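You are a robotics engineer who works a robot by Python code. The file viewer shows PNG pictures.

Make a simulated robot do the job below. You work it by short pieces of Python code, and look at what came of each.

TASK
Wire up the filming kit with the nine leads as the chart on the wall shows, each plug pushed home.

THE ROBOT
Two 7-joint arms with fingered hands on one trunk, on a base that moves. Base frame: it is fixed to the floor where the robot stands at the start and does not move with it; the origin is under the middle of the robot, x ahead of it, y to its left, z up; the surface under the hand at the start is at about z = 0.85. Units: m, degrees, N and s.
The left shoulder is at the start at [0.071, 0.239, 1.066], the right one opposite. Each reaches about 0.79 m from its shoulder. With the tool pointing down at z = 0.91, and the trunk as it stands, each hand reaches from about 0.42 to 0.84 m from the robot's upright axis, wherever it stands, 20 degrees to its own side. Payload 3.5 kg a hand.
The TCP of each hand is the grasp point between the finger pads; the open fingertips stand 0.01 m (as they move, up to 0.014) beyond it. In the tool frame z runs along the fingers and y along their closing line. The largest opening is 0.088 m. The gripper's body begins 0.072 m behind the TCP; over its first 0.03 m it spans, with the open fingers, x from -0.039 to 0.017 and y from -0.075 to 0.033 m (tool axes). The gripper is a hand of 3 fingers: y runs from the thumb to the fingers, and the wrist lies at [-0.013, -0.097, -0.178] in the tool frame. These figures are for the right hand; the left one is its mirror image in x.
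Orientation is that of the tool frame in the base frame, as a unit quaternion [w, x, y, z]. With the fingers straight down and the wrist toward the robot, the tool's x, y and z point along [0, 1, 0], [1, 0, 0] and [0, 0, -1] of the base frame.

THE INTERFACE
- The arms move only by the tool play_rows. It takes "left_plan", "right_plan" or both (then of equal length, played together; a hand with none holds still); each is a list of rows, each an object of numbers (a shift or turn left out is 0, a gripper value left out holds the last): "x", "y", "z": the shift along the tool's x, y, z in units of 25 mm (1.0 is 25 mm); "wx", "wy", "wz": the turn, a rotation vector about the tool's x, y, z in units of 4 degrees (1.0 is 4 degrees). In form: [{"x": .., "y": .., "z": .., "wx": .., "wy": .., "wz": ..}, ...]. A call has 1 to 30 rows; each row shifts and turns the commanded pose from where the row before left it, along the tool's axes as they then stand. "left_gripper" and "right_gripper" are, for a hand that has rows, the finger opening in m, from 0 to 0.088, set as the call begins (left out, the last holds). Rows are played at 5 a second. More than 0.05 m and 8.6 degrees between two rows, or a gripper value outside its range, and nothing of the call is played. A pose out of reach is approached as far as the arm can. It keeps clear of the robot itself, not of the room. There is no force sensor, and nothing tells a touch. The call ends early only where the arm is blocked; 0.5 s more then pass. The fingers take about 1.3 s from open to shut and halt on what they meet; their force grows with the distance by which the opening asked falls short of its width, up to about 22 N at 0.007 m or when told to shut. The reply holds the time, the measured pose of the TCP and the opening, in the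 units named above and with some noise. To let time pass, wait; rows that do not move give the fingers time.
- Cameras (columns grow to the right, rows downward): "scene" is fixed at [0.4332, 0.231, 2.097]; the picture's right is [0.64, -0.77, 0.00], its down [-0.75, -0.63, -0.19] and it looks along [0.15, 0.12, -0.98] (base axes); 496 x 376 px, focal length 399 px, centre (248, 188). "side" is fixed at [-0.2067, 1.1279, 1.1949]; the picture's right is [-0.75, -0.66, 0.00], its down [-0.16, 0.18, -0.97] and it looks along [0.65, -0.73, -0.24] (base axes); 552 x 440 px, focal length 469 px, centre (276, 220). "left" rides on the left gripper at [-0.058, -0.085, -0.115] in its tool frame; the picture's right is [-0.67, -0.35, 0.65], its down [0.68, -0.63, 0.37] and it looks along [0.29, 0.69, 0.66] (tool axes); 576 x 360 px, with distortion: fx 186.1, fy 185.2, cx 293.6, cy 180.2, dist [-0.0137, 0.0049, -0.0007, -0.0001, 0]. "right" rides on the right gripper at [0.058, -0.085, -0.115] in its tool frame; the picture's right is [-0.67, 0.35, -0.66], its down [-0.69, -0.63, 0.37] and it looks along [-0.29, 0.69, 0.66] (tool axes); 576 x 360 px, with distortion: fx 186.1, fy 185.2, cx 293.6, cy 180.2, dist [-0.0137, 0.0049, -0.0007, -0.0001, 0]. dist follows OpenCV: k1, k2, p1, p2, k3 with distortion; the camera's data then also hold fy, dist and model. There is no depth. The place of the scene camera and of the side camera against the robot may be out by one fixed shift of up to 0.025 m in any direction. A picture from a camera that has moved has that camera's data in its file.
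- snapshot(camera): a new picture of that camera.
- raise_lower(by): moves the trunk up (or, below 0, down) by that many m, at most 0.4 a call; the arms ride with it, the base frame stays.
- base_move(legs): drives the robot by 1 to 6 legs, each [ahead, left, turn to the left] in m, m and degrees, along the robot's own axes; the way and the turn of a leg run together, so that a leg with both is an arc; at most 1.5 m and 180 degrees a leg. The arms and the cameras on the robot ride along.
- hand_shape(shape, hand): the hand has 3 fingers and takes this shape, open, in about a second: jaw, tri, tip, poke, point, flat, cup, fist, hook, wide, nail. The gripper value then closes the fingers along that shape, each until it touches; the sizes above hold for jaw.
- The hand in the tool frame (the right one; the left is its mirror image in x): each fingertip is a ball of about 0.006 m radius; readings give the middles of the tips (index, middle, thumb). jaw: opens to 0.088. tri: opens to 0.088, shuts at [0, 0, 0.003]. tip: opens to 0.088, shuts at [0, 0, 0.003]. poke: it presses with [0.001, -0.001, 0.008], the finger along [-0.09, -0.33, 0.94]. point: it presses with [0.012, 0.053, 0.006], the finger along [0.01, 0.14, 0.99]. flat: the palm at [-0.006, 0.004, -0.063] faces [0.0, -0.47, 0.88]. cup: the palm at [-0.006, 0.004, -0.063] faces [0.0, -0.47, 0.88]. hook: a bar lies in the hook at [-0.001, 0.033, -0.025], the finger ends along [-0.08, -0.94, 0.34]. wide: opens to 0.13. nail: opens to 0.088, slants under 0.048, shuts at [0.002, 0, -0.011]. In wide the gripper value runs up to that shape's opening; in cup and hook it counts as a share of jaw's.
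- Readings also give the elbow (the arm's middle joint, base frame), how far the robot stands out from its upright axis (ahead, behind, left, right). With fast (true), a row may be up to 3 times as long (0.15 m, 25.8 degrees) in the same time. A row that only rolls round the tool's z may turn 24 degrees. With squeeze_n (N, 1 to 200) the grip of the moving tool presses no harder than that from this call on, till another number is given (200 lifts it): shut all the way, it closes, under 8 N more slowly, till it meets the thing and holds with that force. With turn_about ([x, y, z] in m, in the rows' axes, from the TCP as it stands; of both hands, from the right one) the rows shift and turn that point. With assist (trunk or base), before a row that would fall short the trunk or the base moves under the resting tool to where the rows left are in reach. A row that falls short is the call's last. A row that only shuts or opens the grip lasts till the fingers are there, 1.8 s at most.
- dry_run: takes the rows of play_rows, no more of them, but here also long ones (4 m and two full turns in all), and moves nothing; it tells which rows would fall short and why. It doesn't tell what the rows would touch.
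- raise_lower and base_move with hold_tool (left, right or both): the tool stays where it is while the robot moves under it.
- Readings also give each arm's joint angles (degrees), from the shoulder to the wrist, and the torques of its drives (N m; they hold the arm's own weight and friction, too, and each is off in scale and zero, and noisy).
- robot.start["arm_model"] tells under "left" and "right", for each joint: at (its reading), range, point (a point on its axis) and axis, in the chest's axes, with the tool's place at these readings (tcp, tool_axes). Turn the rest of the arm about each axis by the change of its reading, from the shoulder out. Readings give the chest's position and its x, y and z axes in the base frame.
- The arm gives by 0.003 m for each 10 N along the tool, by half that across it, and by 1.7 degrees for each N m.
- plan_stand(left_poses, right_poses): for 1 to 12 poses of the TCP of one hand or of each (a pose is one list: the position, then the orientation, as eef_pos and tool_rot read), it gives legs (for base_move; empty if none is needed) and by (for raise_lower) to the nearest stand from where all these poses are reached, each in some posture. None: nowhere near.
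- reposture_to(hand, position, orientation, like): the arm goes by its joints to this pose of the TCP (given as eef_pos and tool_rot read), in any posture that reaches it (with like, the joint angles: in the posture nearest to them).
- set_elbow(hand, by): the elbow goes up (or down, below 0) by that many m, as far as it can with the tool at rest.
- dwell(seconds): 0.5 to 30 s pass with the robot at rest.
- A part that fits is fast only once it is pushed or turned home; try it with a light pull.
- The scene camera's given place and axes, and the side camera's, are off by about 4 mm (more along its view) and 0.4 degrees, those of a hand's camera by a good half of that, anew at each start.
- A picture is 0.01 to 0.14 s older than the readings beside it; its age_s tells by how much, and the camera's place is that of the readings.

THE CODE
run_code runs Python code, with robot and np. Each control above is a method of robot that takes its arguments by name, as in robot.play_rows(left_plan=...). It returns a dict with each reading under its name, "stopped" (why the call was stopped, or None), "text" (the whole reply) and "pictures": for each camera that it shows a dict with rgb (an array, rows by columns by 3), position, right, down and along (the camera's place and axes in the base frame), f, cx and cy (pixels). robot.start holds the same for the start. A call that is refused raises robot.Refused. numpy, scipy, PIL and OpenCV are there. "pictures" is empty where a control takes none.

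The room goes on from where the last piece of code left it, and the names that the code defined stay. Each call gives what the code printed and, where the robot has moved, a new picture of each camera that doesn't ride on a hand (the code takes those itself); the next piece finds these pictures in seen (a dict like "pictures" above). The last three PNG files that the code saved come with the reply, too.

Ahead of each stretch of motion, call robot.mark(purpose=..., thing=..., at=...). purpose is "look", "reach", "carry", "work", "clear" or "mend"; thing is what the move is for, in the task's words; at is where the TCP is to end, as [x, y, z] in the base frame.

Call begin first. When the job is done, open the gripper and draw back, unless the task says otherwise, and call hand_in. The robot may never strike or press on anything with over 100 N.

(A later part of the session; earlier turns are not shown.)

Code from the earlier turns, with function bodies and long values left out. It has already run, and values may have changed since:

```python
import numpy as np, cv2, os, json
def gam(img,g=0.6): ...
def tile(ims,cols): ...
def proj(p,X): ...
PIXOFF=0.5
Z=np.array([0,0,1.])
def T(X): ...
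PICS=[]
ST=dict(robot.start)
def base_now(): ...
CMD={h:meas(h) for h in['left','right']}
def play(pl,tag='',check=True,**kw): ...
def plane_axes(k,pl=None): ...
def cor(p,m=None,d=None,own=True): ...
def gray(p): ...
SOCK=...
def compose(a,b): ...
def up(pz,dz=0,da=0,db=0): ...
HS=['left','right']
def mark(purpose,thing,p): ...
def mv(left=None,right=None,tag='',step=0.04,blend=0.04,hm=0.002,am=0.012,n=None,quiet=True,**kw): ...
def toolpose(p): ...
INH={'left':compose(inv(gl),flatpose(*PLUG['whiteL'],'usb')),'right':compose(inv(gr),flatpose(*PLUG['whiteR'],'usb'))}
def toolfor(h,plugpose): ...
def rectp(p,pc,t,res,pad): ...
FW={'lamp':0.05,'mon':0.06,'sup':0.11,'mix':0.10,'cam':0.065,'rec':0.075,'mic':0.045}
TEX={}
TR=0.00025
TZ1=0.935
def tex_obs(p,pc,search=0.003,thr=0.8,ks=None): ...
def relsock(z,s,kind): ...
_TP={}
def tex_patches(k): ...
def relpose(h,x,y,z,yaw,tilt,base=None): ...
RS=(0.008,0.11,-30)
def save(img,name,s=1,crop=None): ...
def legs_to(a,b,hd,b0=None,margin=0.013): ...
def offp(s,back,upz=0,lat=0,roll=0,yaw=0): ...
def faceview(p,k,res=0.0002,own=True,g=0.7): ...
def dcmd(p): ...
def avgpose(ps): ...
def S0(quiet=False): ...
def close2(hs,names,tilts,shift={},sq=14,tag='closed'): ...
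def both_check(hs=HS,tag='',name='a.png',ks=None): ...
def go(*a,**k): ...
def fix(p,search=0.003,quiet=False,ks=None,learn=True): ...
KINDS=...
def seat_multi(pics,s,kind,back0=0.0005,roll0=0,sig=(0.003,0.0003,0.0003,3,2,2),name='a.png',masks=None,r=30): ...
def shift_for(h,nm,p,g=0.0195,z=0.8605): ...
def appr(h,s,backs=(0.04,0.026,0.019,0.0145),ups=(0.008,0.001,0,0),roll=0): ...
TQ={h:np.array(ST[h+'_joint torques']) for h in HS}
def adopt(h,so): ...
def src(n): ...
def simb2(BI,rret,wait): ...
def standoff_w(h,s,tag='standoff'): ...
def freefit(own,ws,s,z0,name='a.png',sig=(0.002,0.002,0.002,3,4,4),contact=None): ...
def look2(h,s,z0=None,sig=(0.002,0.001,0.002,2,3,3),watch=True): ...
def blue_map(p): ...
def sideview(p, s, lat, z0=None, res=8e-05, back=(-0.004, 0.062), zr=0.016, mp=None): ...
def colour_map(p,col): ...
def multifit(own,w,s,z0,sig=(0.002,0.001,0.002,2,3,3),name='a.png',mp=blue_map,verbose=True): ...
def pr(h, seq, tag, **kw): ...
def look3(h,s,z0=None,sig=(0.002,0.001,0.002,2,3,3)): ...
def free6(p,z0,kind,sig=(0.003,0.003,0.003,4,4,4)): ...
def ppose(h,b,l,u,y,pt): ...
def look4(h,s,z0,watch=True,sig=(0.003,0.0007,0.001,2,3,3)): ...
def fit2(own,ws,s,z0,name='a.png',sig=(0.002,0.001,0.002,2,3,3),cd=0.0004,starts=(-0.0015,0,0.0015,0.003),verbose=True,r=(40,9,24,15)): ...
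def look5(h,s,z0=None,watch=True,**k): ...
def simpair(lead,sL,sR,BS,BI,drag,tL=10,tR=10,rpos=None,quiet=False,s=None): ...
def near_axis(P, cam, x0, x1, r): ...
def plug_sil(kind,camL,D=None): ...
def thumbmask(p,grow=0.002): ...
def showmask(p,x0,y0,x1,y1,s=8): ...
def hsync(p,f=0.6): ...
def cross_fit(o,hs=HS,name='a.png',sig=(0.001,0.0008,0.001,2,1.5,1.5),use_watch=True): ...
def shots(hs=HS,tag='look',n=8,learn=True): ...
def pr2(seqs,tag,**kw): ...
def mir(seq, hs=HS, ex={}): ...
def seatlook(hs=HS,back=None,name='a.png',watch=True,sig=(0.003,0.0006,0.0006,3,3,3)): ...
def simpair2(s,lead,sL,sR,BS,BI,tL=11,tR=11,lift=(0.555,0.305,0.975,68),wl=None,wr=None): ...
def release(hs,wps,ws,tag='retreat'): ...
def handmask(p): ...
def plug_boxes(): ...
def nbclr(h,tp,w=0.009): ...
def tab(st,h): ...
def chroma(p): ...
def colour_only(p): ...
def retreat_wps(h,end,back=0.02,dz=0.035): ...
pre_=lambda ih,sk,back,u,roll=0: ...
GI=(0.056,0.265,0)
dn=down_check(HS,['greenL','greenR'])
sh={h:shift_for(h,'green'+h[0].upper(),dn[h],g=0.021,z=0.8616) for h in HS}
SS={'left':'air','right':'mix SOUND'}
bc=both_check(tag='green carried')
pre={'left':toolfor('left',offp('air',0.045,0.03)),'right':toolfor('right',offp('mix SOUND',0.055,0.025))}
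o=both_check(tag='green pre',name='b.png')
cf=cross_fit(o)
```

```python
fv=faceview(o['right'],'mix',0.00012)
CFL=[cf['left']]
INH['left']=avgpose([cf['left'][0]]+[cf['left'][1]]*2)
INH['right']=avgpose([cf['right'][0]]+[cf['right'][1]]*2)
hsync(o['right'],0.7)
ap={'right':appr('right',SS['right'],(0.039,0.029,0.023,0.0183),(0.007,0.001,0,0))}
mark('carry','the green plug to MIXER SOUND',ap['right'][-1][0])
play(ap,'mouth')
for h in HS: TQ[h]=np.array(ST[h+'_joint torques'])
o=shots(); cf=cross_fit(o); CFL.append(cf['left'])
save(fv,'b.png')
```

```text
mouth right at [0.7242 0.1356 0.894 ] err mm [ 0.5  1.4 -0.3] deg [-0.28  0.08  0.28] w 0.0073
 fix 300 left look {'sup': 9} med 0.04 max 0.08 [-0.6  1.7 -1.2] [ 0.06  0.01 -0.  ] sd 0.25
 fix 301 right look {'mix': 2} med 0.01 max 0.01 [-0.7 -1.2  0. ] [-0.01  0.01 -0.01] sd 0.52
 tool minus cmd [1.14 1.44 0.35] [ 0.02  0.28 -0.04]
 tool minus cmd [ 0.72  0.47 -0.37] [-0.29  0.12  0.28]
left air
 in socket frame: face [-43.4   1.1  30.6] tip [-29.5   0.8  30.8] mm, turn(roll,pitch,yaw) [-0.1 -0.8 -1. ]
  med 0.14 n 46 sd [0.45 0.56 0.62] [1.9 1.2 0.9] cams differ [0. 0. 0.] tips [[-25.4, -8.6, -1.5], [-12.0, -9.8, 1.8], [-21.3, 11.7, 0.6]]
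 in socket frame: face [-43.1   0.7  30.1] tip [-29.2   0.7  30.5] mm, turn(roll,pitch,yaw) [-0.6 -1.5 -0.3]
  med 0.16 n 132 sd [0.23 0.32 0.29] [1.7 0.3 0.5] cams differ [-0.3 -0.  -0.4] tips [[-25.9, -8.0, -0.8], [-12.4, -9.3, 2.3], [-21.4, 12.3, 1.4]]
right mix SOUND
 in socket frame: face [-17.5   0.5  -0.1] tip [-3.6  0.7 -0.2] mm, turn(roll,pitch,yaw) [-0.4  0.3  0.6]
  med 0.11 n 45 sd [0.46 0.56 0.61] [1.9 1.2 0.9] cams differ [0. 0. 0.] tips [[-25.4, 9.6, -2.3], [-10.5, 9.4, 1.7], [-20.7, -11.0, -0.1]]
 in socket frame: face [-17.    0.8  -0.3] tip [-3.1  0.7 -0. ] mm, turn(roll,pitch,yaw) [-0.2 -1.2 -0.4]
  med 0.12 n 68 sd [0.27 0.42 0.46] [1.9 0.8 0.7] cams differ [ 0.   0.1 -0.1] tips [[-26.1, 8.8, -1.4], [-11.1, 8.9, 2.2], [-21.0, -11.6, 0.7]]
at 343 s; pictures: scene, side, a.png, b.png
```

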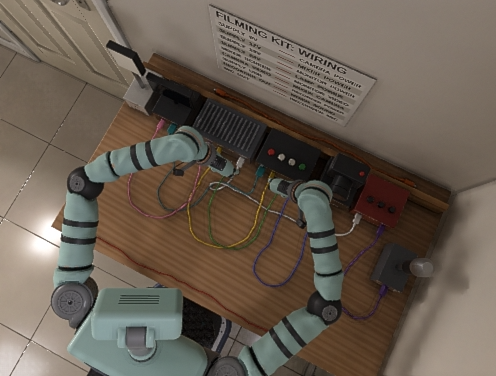

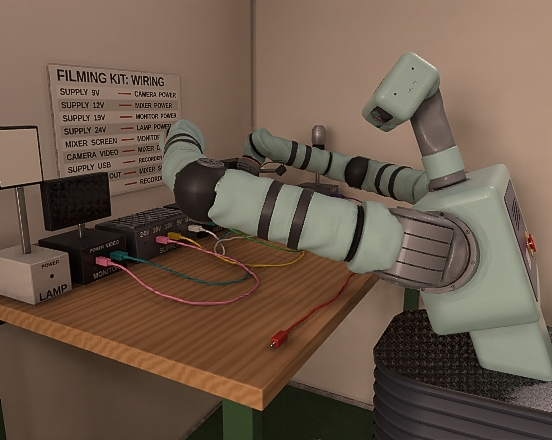

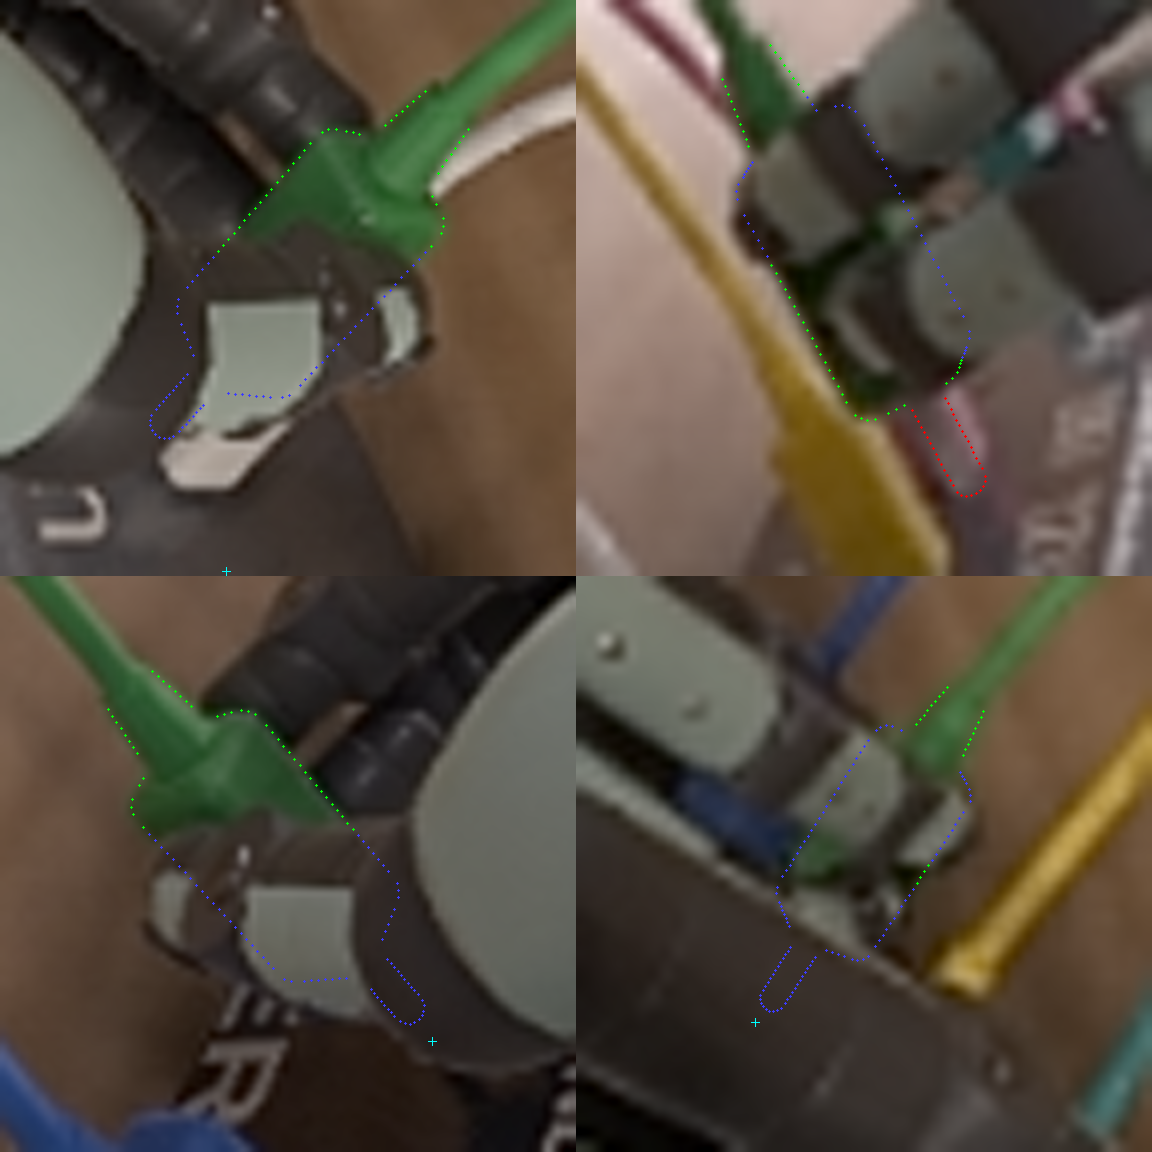

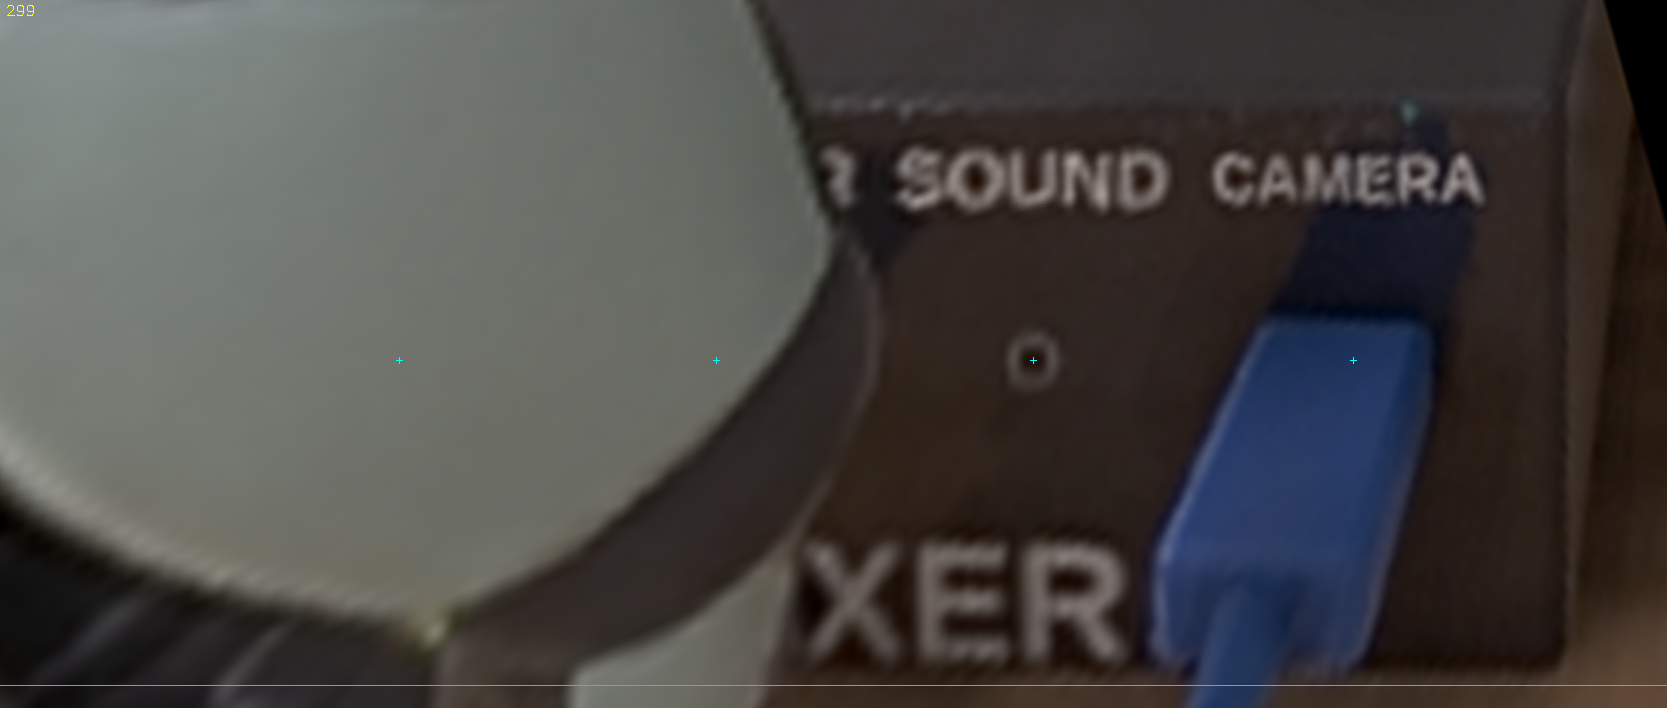

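```python
p=o['right']
a_=faceview(p,'mix',0.00015)
t=cv2.resize(TEX['mix']/TEX['mix'].max()*255,(a_.shape[1],a_.shape[0]))
b_=a_.astype(float).copy(); b_[...,0]=np.clip(b_[...,0]*0.7+t*0.8,0,255)
save(np.vstack([a_[:,600:],b_[:,600:]]),'a.png')
print([(np.round(T(x[1]),3).tolist(),round(float(x[3]),2),round(float(x[4])*1000,2),round(float(x[5])*1000,2)) for x in tex_obs(p,cor(p),0.002,0.3,ks=['mix'])])
for t in tex_patches('mix'):
    if t['u']<-0.02:
        r=rectp(p,cor(p),t,0.0005,8); print(round(t['u'],4),t['z'], None if r is None else round(r[1],2))
```

```text
[([0.763, 0.117, 0.914], 0.96, 0.01, 0.0), ([0.763, 0.125, 0.864], 0.84, -0.02, 0.01), ([0.763, 0.089, 0.892], 0.39, -0.52, -1.01)]
-0.042 0.9135 1.04
-0.034 0.9135 None
-0.026 0.9135 None
-0.034 0.8635 0.64
-0.026 0.8635 None
-0.024 0.8917 None
-0.0695 0.8917 1.01
-0.0545 0.8917 0.92
at 343 s; pictures: a.png
```

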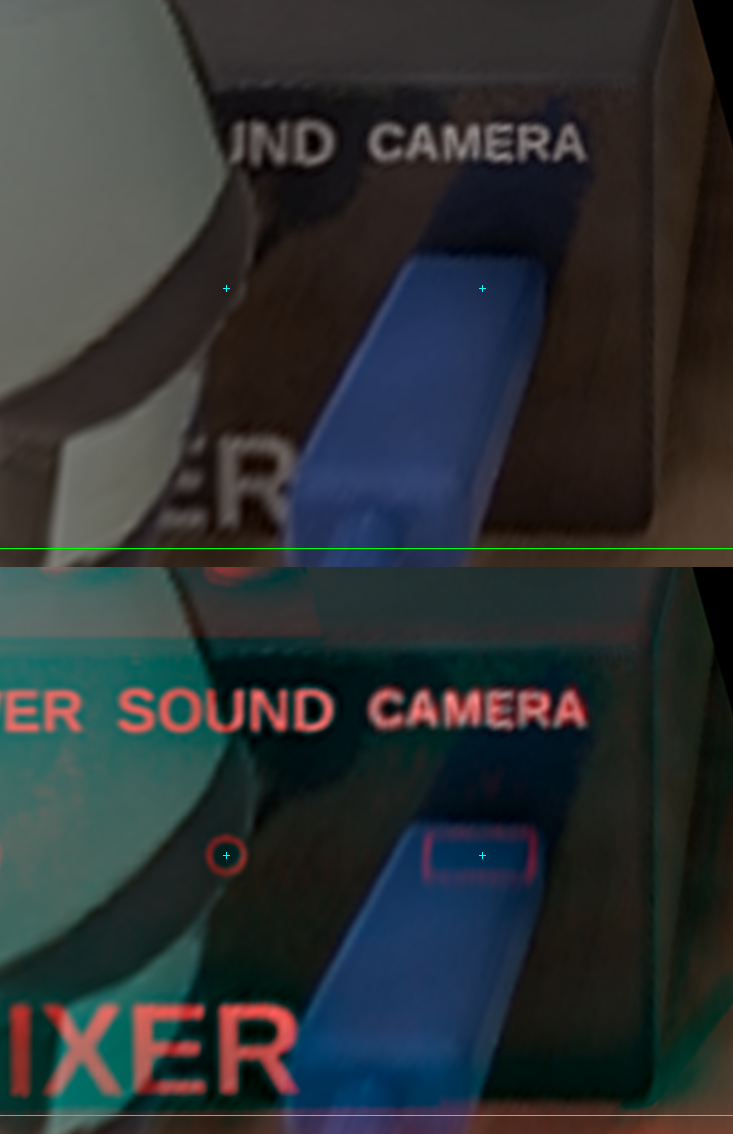

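```python
def retex(k,p,u0,u1,z0,z1,new=()):
    # takes a part of a panel's texture from a well-fixed picture and adds landmark patches
    P_=list(tex_patches(k)); Tx=TEX[k]; c0,c1=int((FW[k]-u1)/TR),int((FW[k]-u0)/TR); r0,r1=int((TZ1-z1)/TR),int((TZ1-z0)/TR)
    gu,gz=np.meshgrid(FW[k]-(np.arange(c0,c1)+.5)*TR,TZ1-(np.arange(r0,r1)+.5)*TR); O,U,N=plane_axes(k)
    uv=(proj(cor(p),O+gu.reshape(-1,1)*U+gz.reshape(-1,1)*Z)-PIXOFF).astype(np.float32)
    g=cv2.remap(gray(p),uv[:,0].reshape(gu.shape),uv[:,1].reshape(gu.shape),cv2.INTER_CUBIC); old=Tx[r0:r1,c0:c1]
    Tx[r0:r1,c0:c1]=(g-np.median(g))/g.std()*old.std()+np.median(old)
    _TP[(k,id(Tx))]=P_+[dict(k=k,u=u,z=z,hw=hw,hh=hh) for u,z,hw,hh in new]
retex('mix',PICS[299],-0.083,-0.043,0.904,0.9215,[(u,0.9135,0.005,0.0052) for u in(-0.051,-0.059,-0.067,-0.074)])
p['learnt']=False; fix(p); dcmd(p)
print([(np.round(T(x[1]),3).tolist(),round(float(x[3]),2),round(float(x[4])*1000,2),round(float(x[5])*1000,2)) for x in tex_obs(p,cor(p),0.002,0.6,ks=['mix'])])
cf=cross_fit(o)
z=compose(toolpose(p),INH['right']); relsock(z,'mix SOUND','mini')
```

```text
fix 301 right look {'mix': 6} med 0.05 max 0.08 [-0.8 -1.3 -0. ] [ 0.01  0.   -0.01] sd 0.34
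 tool minus cmd [ 0.65  0.42 -0.39] [-0.27  0.11  0.28]
[([0.763, 0.117, 0.914], 0.97, 0.0, -0.05), ([0.763, 0.125, 0.864], 0.83, -0.02, -0.07), ([0.763, 0.108, 0.914], 0.96, 0.02, 0.03), ([0.763, 0.1, 0.914], 0.96, -0.03, 0.03), ([0.763, 0.092, 0.914], 0.94, -0.02, 0.05), ([0.763, 0.085, 0.914], 0.97, 0.04, -0.03)]
left air
 in socket frame: face [-43.4   1.1  30.6] tip [-29.5   0.8  30.8] mm, turn(roll,pitch,yaw) [-0.1 -0.8 -1. ]
  med 0.14 n 46 sd [0.45 0.56 0.62] [1.9 1.2 0.9] cams differ [0. 0. 0.] tips [[-25.4, -8.6, -1.5], [-12.0, -9.8, 1.8], [-21.3, 11.7, 0.6]]
 in socket frame: face [-43.1   0.8  30.2] tip [-29.2   0.7  30.5] mm, turn(roll,pitch,yaw) [-0.6 -1.5 -0.3]
  med 0.16 n 132 sd [0.23 0.32 0.29] [1.7 0.3 0.5] cams differ [-0.4 -0.  -0.4] tips [[-25.9, -8.0, -0.8], [-12.4, -9.3, 2.3], [-21.4, 12.3, 1.4]]
right mix SOUND
 in socket frame: face [-17.5   0.4  -0.1] tip [-3.7  0.6 -0.2] mm, turn(roll,pitch,yaw) [-0.4  0.3  0.6]
  med 0.11 n 45 sd [0.46 0.56 0.61] [1.9 1.2 0.9] cams differ [0. 0. 0.] tips [[-25.4, 9.6, -2.3], [-10.5, 9.4, 1.7], [-20.7, -11.0, -0.1]]
 in socket frame: face [-17.    0.7  -0.4] tip [-3.2  0.7 -0.1] mm, turn(roll,pitch,yaw) [-0.2 -1.2 -0.4]
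  med 0.12 n 68 sd [0.27 0.42 0.45] [1.9 0.8 0.7] cams differ [ 0.   0.1 -0.1] tips [[-26.1, 8.8, -1.4], [-11.1, 8.9, 2.2], [-21.0, -11.7, 0.7]]
 in socket frame: face [-17.7   0.5  -0.4] tip [-3.8  0.6 -0.5] mm, turn(roll,pitch,yaw) [-0.3  0.1  0.3]
at 343 s; pictures: a.png
```

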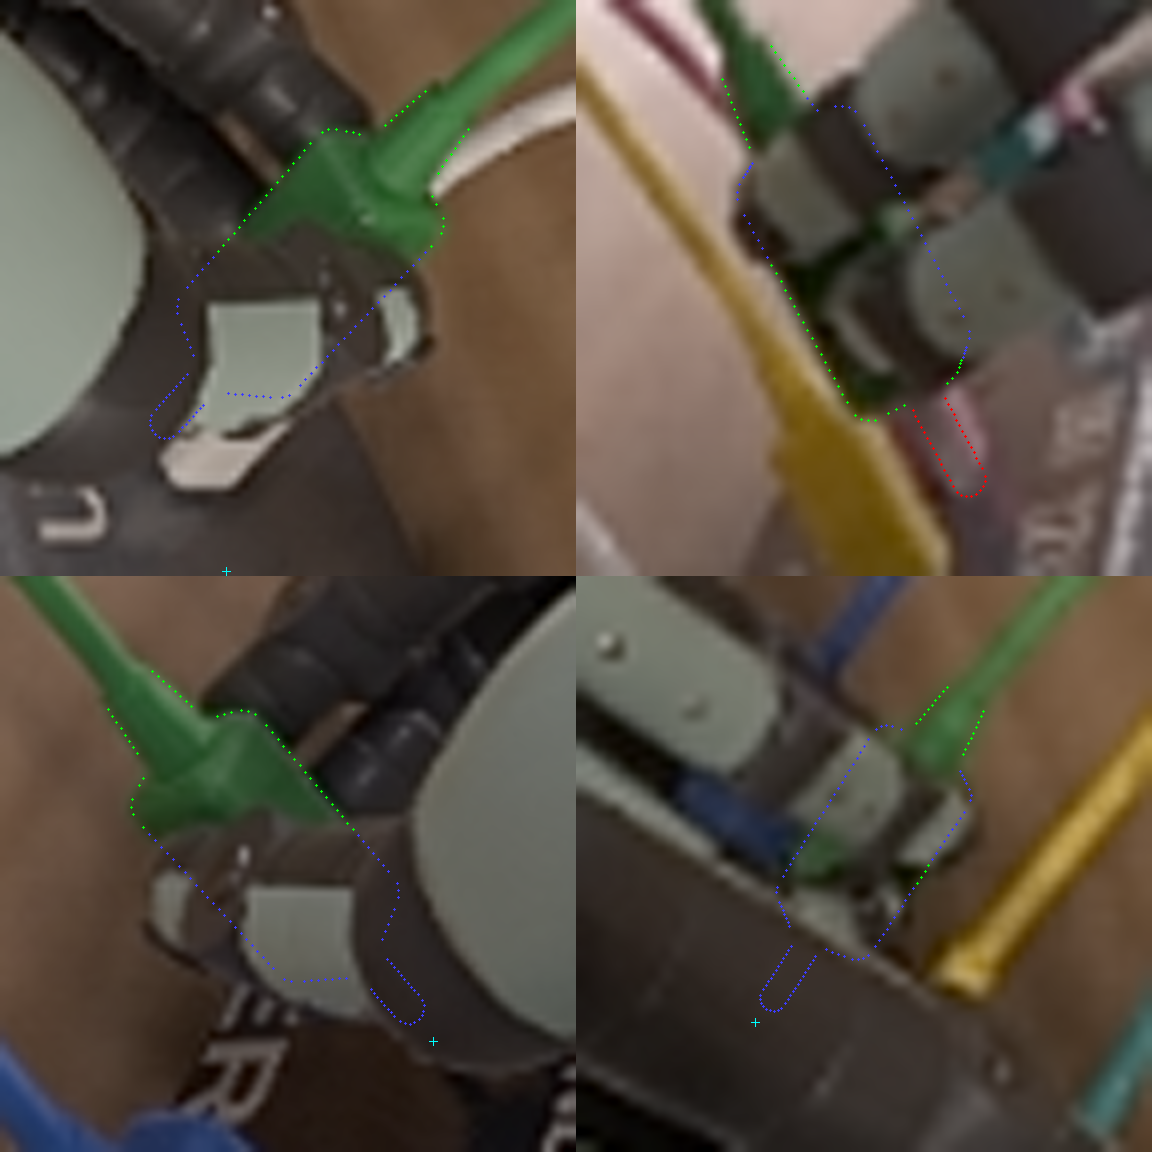

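```python
CFL[-1]=cf['left']
INH['right']=avgpose([cf['right'][0],cf['right'][1],INH['right']])
hsync(o['right'],0.85)
mark('work','push the green plug into MIXER SOUND',ppose('right',0,0,0,0,0)[0])
pr2(mir([(16.8,0,0,0,0),(15.3,0,0,0,0),(13.6,0,0,0,0),(11.6,0,0,0,0),(9.4,0,0,0,0)],['right']),'feed')
sl=seatlook(['right'])
```

```text
feed right at [0.7301 0.1346 0.8945] err mm [-2.4  0.4  0.2] deg [ 0.22 -0.12  0.12] w 0.0074
 fix 302 left look {'sup': 9} med 0.03 max 0.11 [-0.   2.8 -0.8] [ 0.01 -0.01  0.03] sd 0.25
 fix 303 right look {'mix': 4, 'sup': 2} med 0.09 max 0.14 [-0.6  0.3 -0.1] [ 0.12  0.03 -0.07] sd 0.34
 tool minus cmd [0.72 1.41 0.59] [0.08 0.22 0.  ]
 tool minus cmd [-1.88 -0.62  1.02] [ 0.29 -0.04  0.09]
right mix SOUND force [ 2.   0.3 -0.4] w 0.0074 rigid back 11.3
 in socket frame: face [-11.4   0.3   0.5] tip [2.5 0.9 0.1] mm, turn(roll,pitch,yaw) [0.2 1.7 2.3]
  med 0.11 n 45 sd [0.64 0.43 0.46] [2.7 2.1 1.6] cams differ [0. 0. 0.] tips [[-25.1, 9.3, -2.1], [-10.3, 8.7, 2.3], [-21.6, -10.8, 0.5]]
 in socket frame: face [-10.6   0.6   0.4] tip [3.3 0.8 0.7] mm, turn(roll,pitch,yaw) [ 0.3 -1.1  0.6]
  med 0.15 n 65 sd [0.29 0.41 0.45] [2.8 0.9 0.8] cams differ [ 0.   0.1 -0.2] tips [[-26.2, 8.3, -0.8], [-11.2, 8.1, 2.8], [-22.0, -11.8, 1.6]]
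at 344 s; pictures: scene, side, a.png
```

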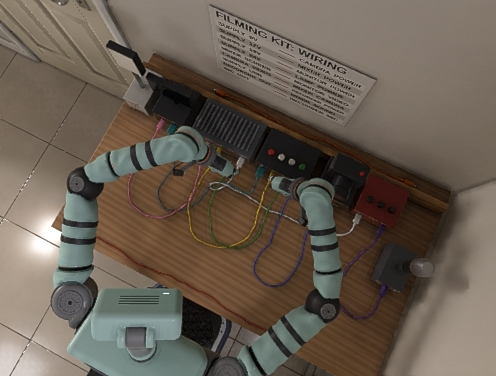

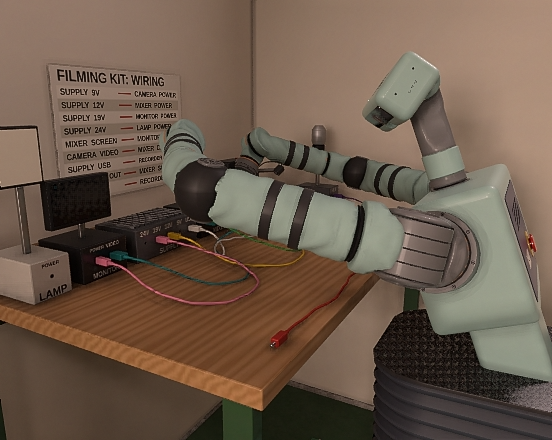

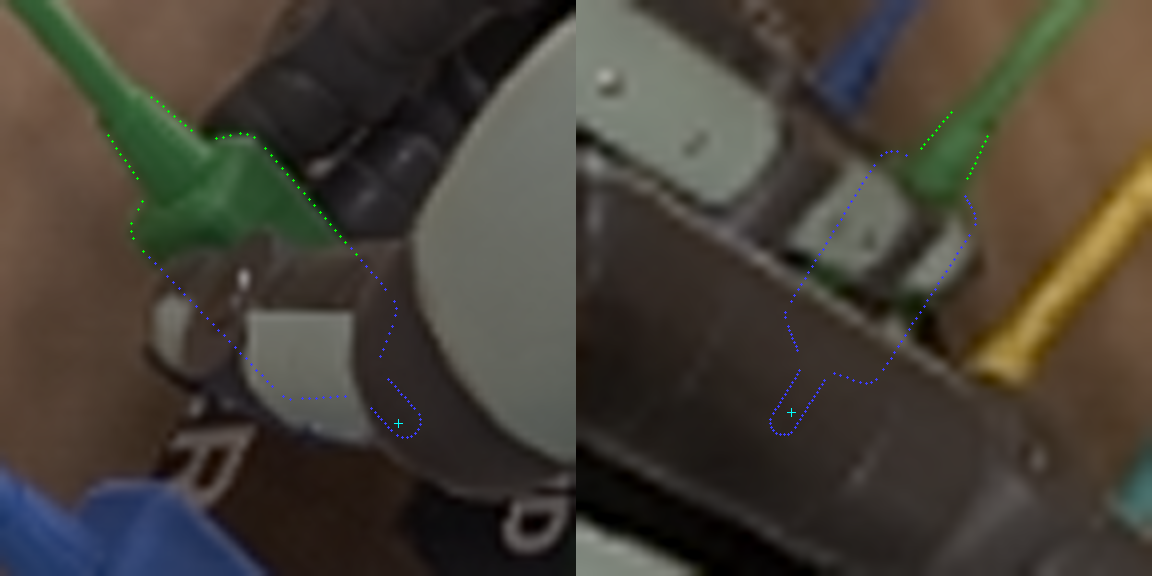

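```python
pr2(mir([(7.2,.4,-.4,0,0),(4.6,.7,-.7,-.2,-.3),(2.0,1.0,-1.0,-.4,-.6),(-.6,1.2,-1.2,-.5,-1),(-3.0,1.4,-1.4,-.6,-1.3)],['right']),'push',squeeze_n=17,right_gripper=0.0)
sl=seatlook(['right'])
```

```text
push right at [0.742  0.1339 0.8939] err mm [-2.8  1.3  1.5] deg [ 0.03 -0.07 -0.13] w 0.0072
 fix 304 left look {'sup': 10} med 0.08 max 0.17 [-0.9  1.5  0.4] [ 0.04 -0.02 -0.05] sd 0.25
 fix 305 right look {'mix': 4, 'sup': 1} med 0.08 max 0.29 [-0.4  0.5  0.3] [ 0.11  0.02 -0.07] sd 0.35
 tool minus cmd [0.4  1.73 0.61] [-0.    0.25  0.07]
 tool minus cmd [-2.97  0.77  2.09] [ 0.09 -0.01 -0.13]
right mix SOUND force [ 6.8 -1.7  0.1] w 0.0072 rigid back -0.0
 in socket frame: face [-2.1  0.2  0.3] tip [11.8  0.8  0.3] mm, turn(roll,pitch,yaw) [-0.5  0.   2.4]
  med 0.10 n 52 sd [0.6  0.43 0.45] [2.7 2.  1.5] cams differ [0. 0. 0.] tips [[-23.1, 9.2, -2.0], [-8.8, 9.1, 1.5], [-20.5, -11.2, 0.0]]
 in socket frame: face [-1.4  0.4  0.3] tip [12.4  0.6  0.8] mm, turn(roll,pitch,yaw) [-0.7 -2.4  0.8]
  med 0.14 n 74 sd [0.28 0.41 0.45] [2.8 0.9 0.8] cams differ [-0.   0.1 -0.2] tips [[-24.1, 8.3, -0.9], [-9.7, 8.6, 2.0], [-20.8, -12.0, 0.9]]
at 346 s; pictures: scene, side, a.png
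```

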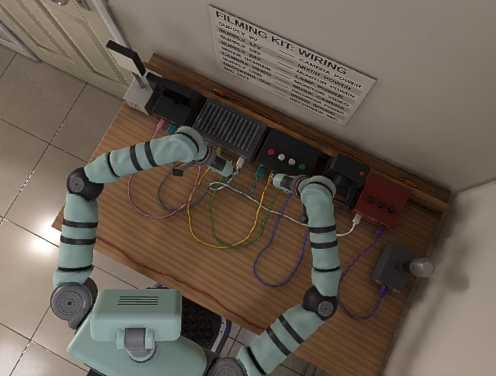

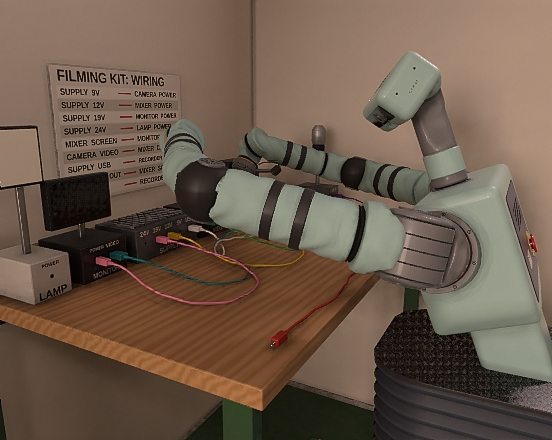

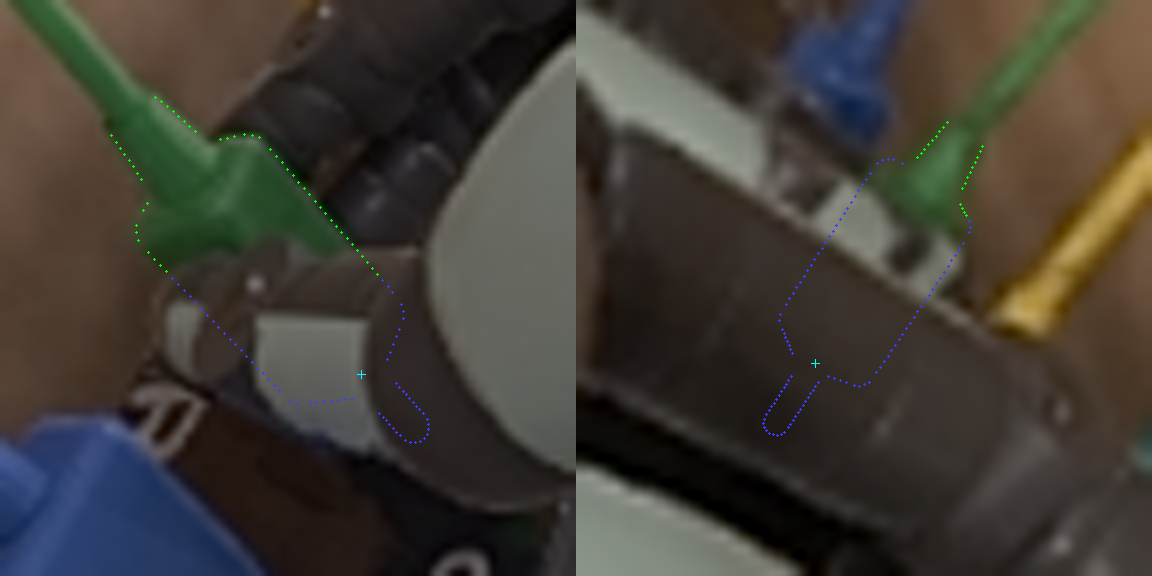

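```python
pr2(mir([(-4.8,1.7,-1.7,-.8,-1.7),(-6.3,1.9,-1.9,-.9,-2),(-7.4,2.0,-2.0,-.9,-2)],['right']),'home')
sl=seatlook(['right'])
```

```text
home right at [0.7437 0.1345 0.8944] err mm [-5.5  2.6  2.9] deg [0.13 0.03 0.05] w 0.0072
 fix 306 left look {'sup': 10} med 0.06 max 0.12 [0.1 0.9 0.3] [ 0.06 -0.05 -0.04] sd 0.25
 fix 307 right look {'mix': 4, 'sup': 2} med 0.08 max 0.24 [-1.9 -0.9 -0.1] [ 0.16  0.06 -0.07] sd 0.32
 tool minus cmd [-0.7   1.75  1.69] [-0.03  0.2  -0.04]
 tool minus cmd [-4.82  1.47  3.48] [ 0.27 -0.07 -0.16]
right mix SOUND force [10.5 -2.2 -0.3] w 0.0072 rigid back -2.6
 in socket frame: face [-0.8  0.3  0.4] tip [13.1  0.8  0.3] mm, turn(roll,pitch,yaw) [-0.1  0.7  2.1]
  med 0.10 n 50 sd [0.61 0.43 0.45] [2.7 2.  1.6] cams differ [0. 0. 0.] tips [[-22.0, 8.9, -1.9], [-7.7, 9.0, 1.9], [-19.7, -10.7, 0.8]]
 in socket frame: face [-0.2  0.5  0.4] tip [13.7  0.7  0.8] mm, turn(roll,pitch,yaw) [-0.1 -1.5  0.7]
  med 0.15 n 69 sd [0.28 0.41 0.44] [2.8 0.9 0.8] cams differ [ 0.   0.1 -0.1] tips [[-22.9, 8.1, -1.0], [-8.5, 8.5, 2.3], [-20.1, -11.4, 1.6]]
at 347 s; pictures: scene, side, a.png
```

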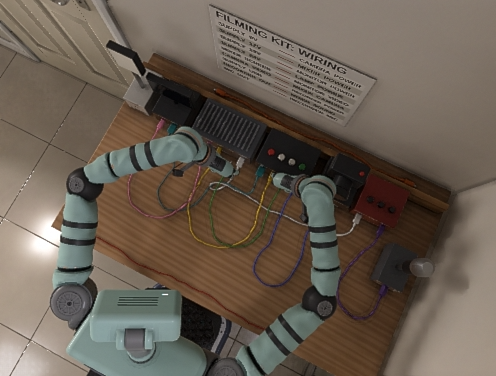

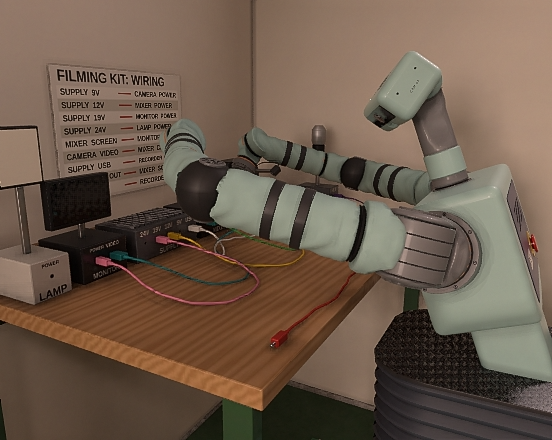

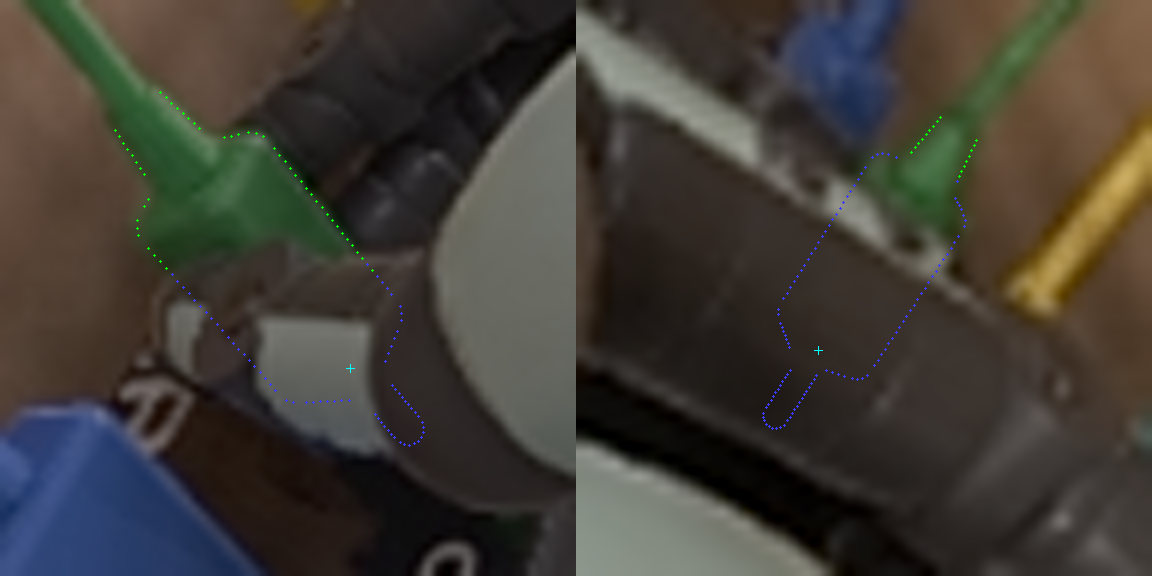

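```python
mark('work','light pull on the green plug at MIXER SOUND',ppose('right',0.5,0,0,0,0)[0])
pr2({'right':[(-4.6,-1.2,-1.3,.5,-1.4),(-2.1,-0.5,-0.7,.2,-.8)]},'ease')
pr2({'right':[(-2.1,-0.5,-0.7,.2,-.8),(-0.6,-0.3,-0.5,0,-.6),(0.7,-0.3,-0.5,0,-.6)]},'pull',squeeze_n=2,right_gripper=0.0)
sl=seatlook(['right'],back=0.0003); print(ST['left_width'],ST['left_fingertips'])
o={'left':PICS[-2],'right':PICS[-1]}
cf=cross_fit(o,['left'],name='b.png'); CFL.append(cf['left'])
```

```text
ease right at [0.7431 0.135  0.8952] err mm [-0.8  1.4  1.9] deg [ 0.33 -0.15  0.06] w 0.0068
  pull right at [0.7422 0.1346 0.8945] err mm [1.1 0.6 0.9] deg [-0.01  0.28 -0.24] w 0.007
 fix 308 left look {'sup': 9} med 0.05 max 0.15 [-0.6  0.3  0.9] [ 0.03 -0.04 -0.06] sd 0.25
 fix 309 right look {'mix': 4, 'sup': 2} med 0.10 max 0.13 [-0.9 -0.2 -0.1] [ 0.13  0.04 -0.08] sd 0.32
 tool minus cmd [1.1  1.45 0.48] [0.01 0.21 0.03]
 tool minus cmd [ 0.66 -0.06  1.83] [ 0.17  0.08 -0.39]
right mix SOUND force [-1.2 -0.2 -0.6] w 0.007 rigid back 0.0
 in socket frame: face [-0.6  0.3  0.4] tip [13.3  0.8  0.1] mm, turn(roll,pitch,yaw) [0.2 1.2 2.1]
  med 0.10 n 51 sd [0.63 0.43 0.46] [2.7 2.1 1.6] cams differ [0. 0. 0.] tips [[-24.7, 10.1, -2.1], [-10.4, 9.7, 2.1], [-19.6, -12.5, 0.4]]
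 in socket frame: face [-0.1  0.5  0.3] tip [13.8  0.7  0.5] mm, turn(roll,pitch,yaw) [ 0.5 -0.8  0.9]
  med 0.16 n 68 sd [0.28 0.4  0.45] [2.7 0.9 0.8] cams differ [ 0.   0.1 -0.1] tips [[-25.5, 9.3, -1.3], [-11.0, 9.3, 2.4], [-19.9, -13.1, 1.2]]
0.0065 [[-0.0047, 0.0091, 0.0044], [0.0091, 0.0104, 0.0033], [0.0, -0.0112, 0.0031]]
left air
 in socket frame: face [-43.5   1.1  30.7] tip [-29.6   0.9  30.9] mm, turn(roll,pitch,yaw) [-0.1 -0.8 -0.9]
  med 0.13 n 46 sd [0.45 0.56 0.62] [1.9 1.2 0.9] cams differ [0. 0. 0.] tips [[-25.5, -8.6, -1.5], [-12.0, -9.8, 1.8], [-21.3, 11.7, 0.6]]
 in socket frame: face [-43.4   1.   30.7] tip [-29.5   0.8  30.9] mm, turn(roll,pitch,yaw) [ 0.2 -1.  -0.9]
  med 0.12 n 132 sd [0.23 0.33 0.29] [1.7 0.3 0.5] cams differ [-0.1 -0.  -0.1] tips [[-25.5, -8.5, -1.3], [-12.0, -9.7, 2.0], [-21.3, 11.8, 0.7]]
at 348 s; pictures: scene, side, a.png, b.png
```

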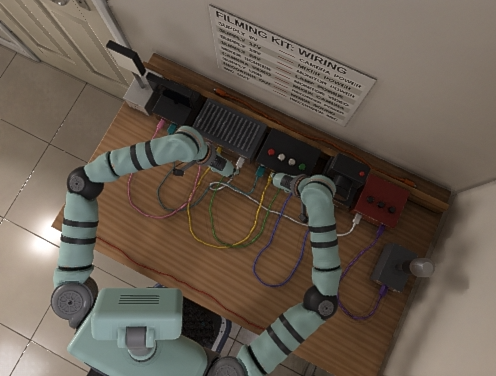

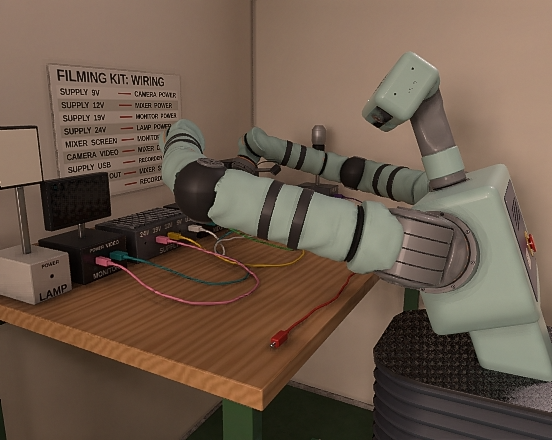

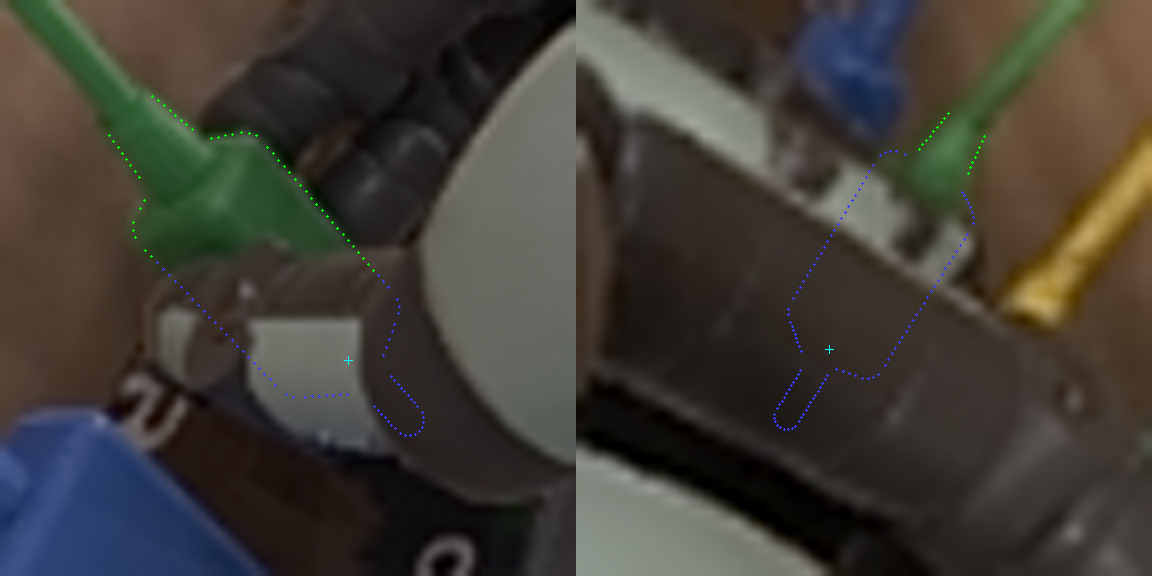

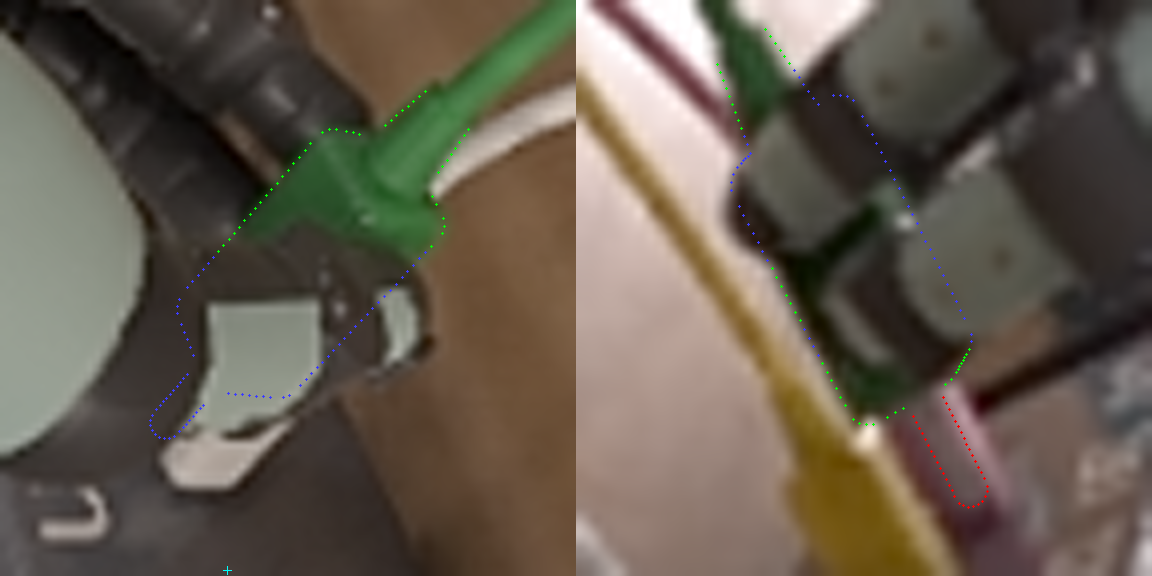

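```python
INH['left']=avgpose([c[1] for c in CFL[1:]]+[CFL[-1][0]]); INH_L_GREEN=INH['left']
parkR=relpose('right',0.53,0.0,1.0,-86,30); carL=relpose('left',0.64,0.19,0.975,25,11)
s=S0(); s.move([carL],retreat_wps('right',parkR),'retreat'); s.go(*RS)
mark('clear','the green plug at MIXER SOUND',parkR[0])
release(['right'],{'left':[up(CMD['left'],0.015,-0.003,0.01),carL],'right':retreat_wps('right',parkR)},{'right':0.0165})
o=shots(tag='sound released'); seat_multi([o['right']],'mix SOUND','mini')
print(np.round(ST['right_joint angles']),T(np.array(ST['right_elbow'])))
s=S0(); s.go(*RS)
save(tile([cv2.resize(gam(o[h]),None,fx=1.6,fy=1.6) for h in HS],2),'b.png')
```

```text
retreat | arms apart 92
   l lim 24(j5) q4 76 sv 0.081 hand 50 mid2/sup arm 99 ua3/table q [122  76 -77  88 136 -76  -7] el [0.4  0.7  1.09]
   r lim 14(j1) q4 66 sv 0.078 hand 12 mid2/mix arm 48 flange2/lens q [ 156   33  -98   92  133 -118  109] el [0.41 0.07 1.2 ]
base[  0.008   0.11  -30.     -0.078] | arms apart 119
   l lim 28(j5) q4 88 sv 0.091 hand 62 mid/sup arm 80 shoulder/table q [122  76 -77  88 136 -76  -7] el [0.53 0.31 1.09]
   r lim 14(j1) q4 92 sv 0.113 hand 146 idx3/mic arm 52 elbow/rwall q [ 156   33  -98   92  133 -118  109] el [ 0.22 -0.24  1.2 ]
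check | arms apart 86
   l lim 22(j5) q4 75 sv 0.081 hand 52 mid2/sup arm 99 ua3/table q [122  76 -77  88 136 -76  -7] el [0.4  0.7  1.09]
   r lim 14(j1) q4 66 sv 0.078 hand 12 mid2/mix arm 48 flange2/lens q [ 156   33  -98   92  133 -118  109] el [0.41 0.07 1.2 ]
  retreat left at [0.6934 0.4591 0.9754] err mm [1.4 0.6 0.4] deg [-0.1   0.04 -0.07] w 0.0063
  retreat right at [0.5819 0.2704 0.9991] err mm [-0.8  2.2 -0.9] deg [-0.28 -0.01 -0.12] w 0.0151
 fix 310 left sound released {'mix': 5, 'sup': 9, 'mon': 12} med 0.17 max 0.57 [-1.1  2.  -0.2] [-0.05 -0.01 -0.03] sd 0.26
 fix 311 right sound released {'mix': 4, 'sup': 21} med 0.07 max 0.73 [-2.4 -0.4  1.2] [ 0.07 -0.01 -0.09] sd 0.34
 tool minus cmd [-0.1   2.09  0.92] [-0.1   0.03 -0.05]
 tool minus cmd [-1.29  1.42 -0.11] [-0.09 -0.14 -0.16]
Traceback (most recent call last):
  File "code297", line 7, in <module>
    o=shots(tag='sound released'); seat_multi([o['right']],'mix SOUND','mini')
                                   ~~~~~~~~~~^^^^^^^^^^^^^^^^^^^^^^^^^^^^^^^^^
  File "code18", line 89, in fit_generic
    r=res(x); J=np.array([(res(x+np.eye(len(x))[a]*sig[a]*1e-3)-r)/(sig[a]*1e-3) for a in range(len(x))]).T
  File "code18", line 87, in res
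    return np.concatenate(r)
           ~~~~~~~~~~~~~~^^^
ValueError: need at least one array to concatenate
at 354 s; pictures: scene, side
```

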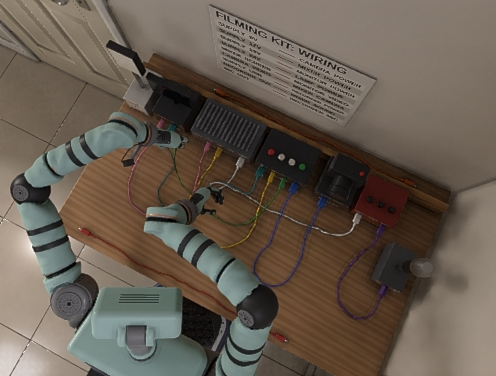

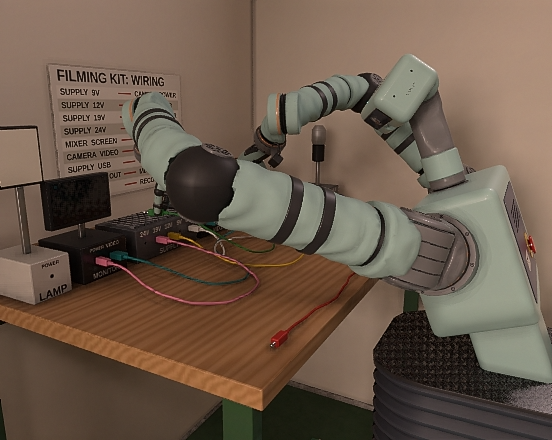

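```python
print(np.round(ST['right_joint angles']),T(np.array(ST['right_elbow'])))
s=S0(); s.go(*RS)
save(tile([cv2.resize(gam(o[h]),None,fx=1.6,fy=1.6) for h in HS],2),'b.png')
seat_multi([o['left']],'mix SOUND','mini'); src('legs_to'); print(legs_to(*RS))
```

```text
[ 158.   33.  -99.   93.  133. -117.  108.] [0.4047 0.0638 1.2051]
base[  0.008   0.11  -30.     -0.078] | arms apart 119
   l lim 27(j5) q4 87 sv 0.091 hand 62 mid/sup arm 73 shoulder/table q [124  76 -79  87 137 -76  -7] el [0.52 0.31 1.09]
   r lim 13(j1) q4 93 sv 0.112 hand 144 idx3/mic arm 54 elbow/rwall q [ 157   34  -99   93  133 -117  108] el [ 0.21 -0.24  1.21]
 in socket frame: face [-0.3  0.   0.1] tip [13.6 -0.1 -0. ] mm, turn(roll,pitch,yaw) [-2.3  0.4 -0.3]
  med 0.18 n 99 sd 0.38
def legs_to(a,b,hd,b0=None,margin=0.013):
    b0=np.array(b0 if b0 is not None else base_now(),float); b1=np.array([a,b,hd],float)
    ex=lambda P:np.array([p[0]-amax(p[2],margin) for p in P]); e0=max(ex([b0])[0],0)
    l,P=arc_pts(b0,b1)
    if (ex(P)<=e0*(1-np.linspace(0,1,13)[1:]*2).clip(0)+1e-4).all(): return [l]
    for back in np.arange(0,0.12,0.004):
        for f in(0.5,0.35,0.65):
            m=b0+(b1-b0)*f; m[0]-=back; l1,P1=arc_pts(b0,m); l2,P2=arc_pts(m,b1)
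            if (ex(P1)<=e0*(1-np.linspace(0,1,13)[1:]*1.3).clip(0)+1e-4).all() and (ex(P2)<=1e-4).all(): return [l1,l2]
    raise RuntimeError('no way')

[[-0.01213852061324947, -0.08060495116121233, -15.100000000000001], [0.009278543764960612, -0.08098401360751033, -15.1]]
at 354 s; pictures: b.png, a.png
```

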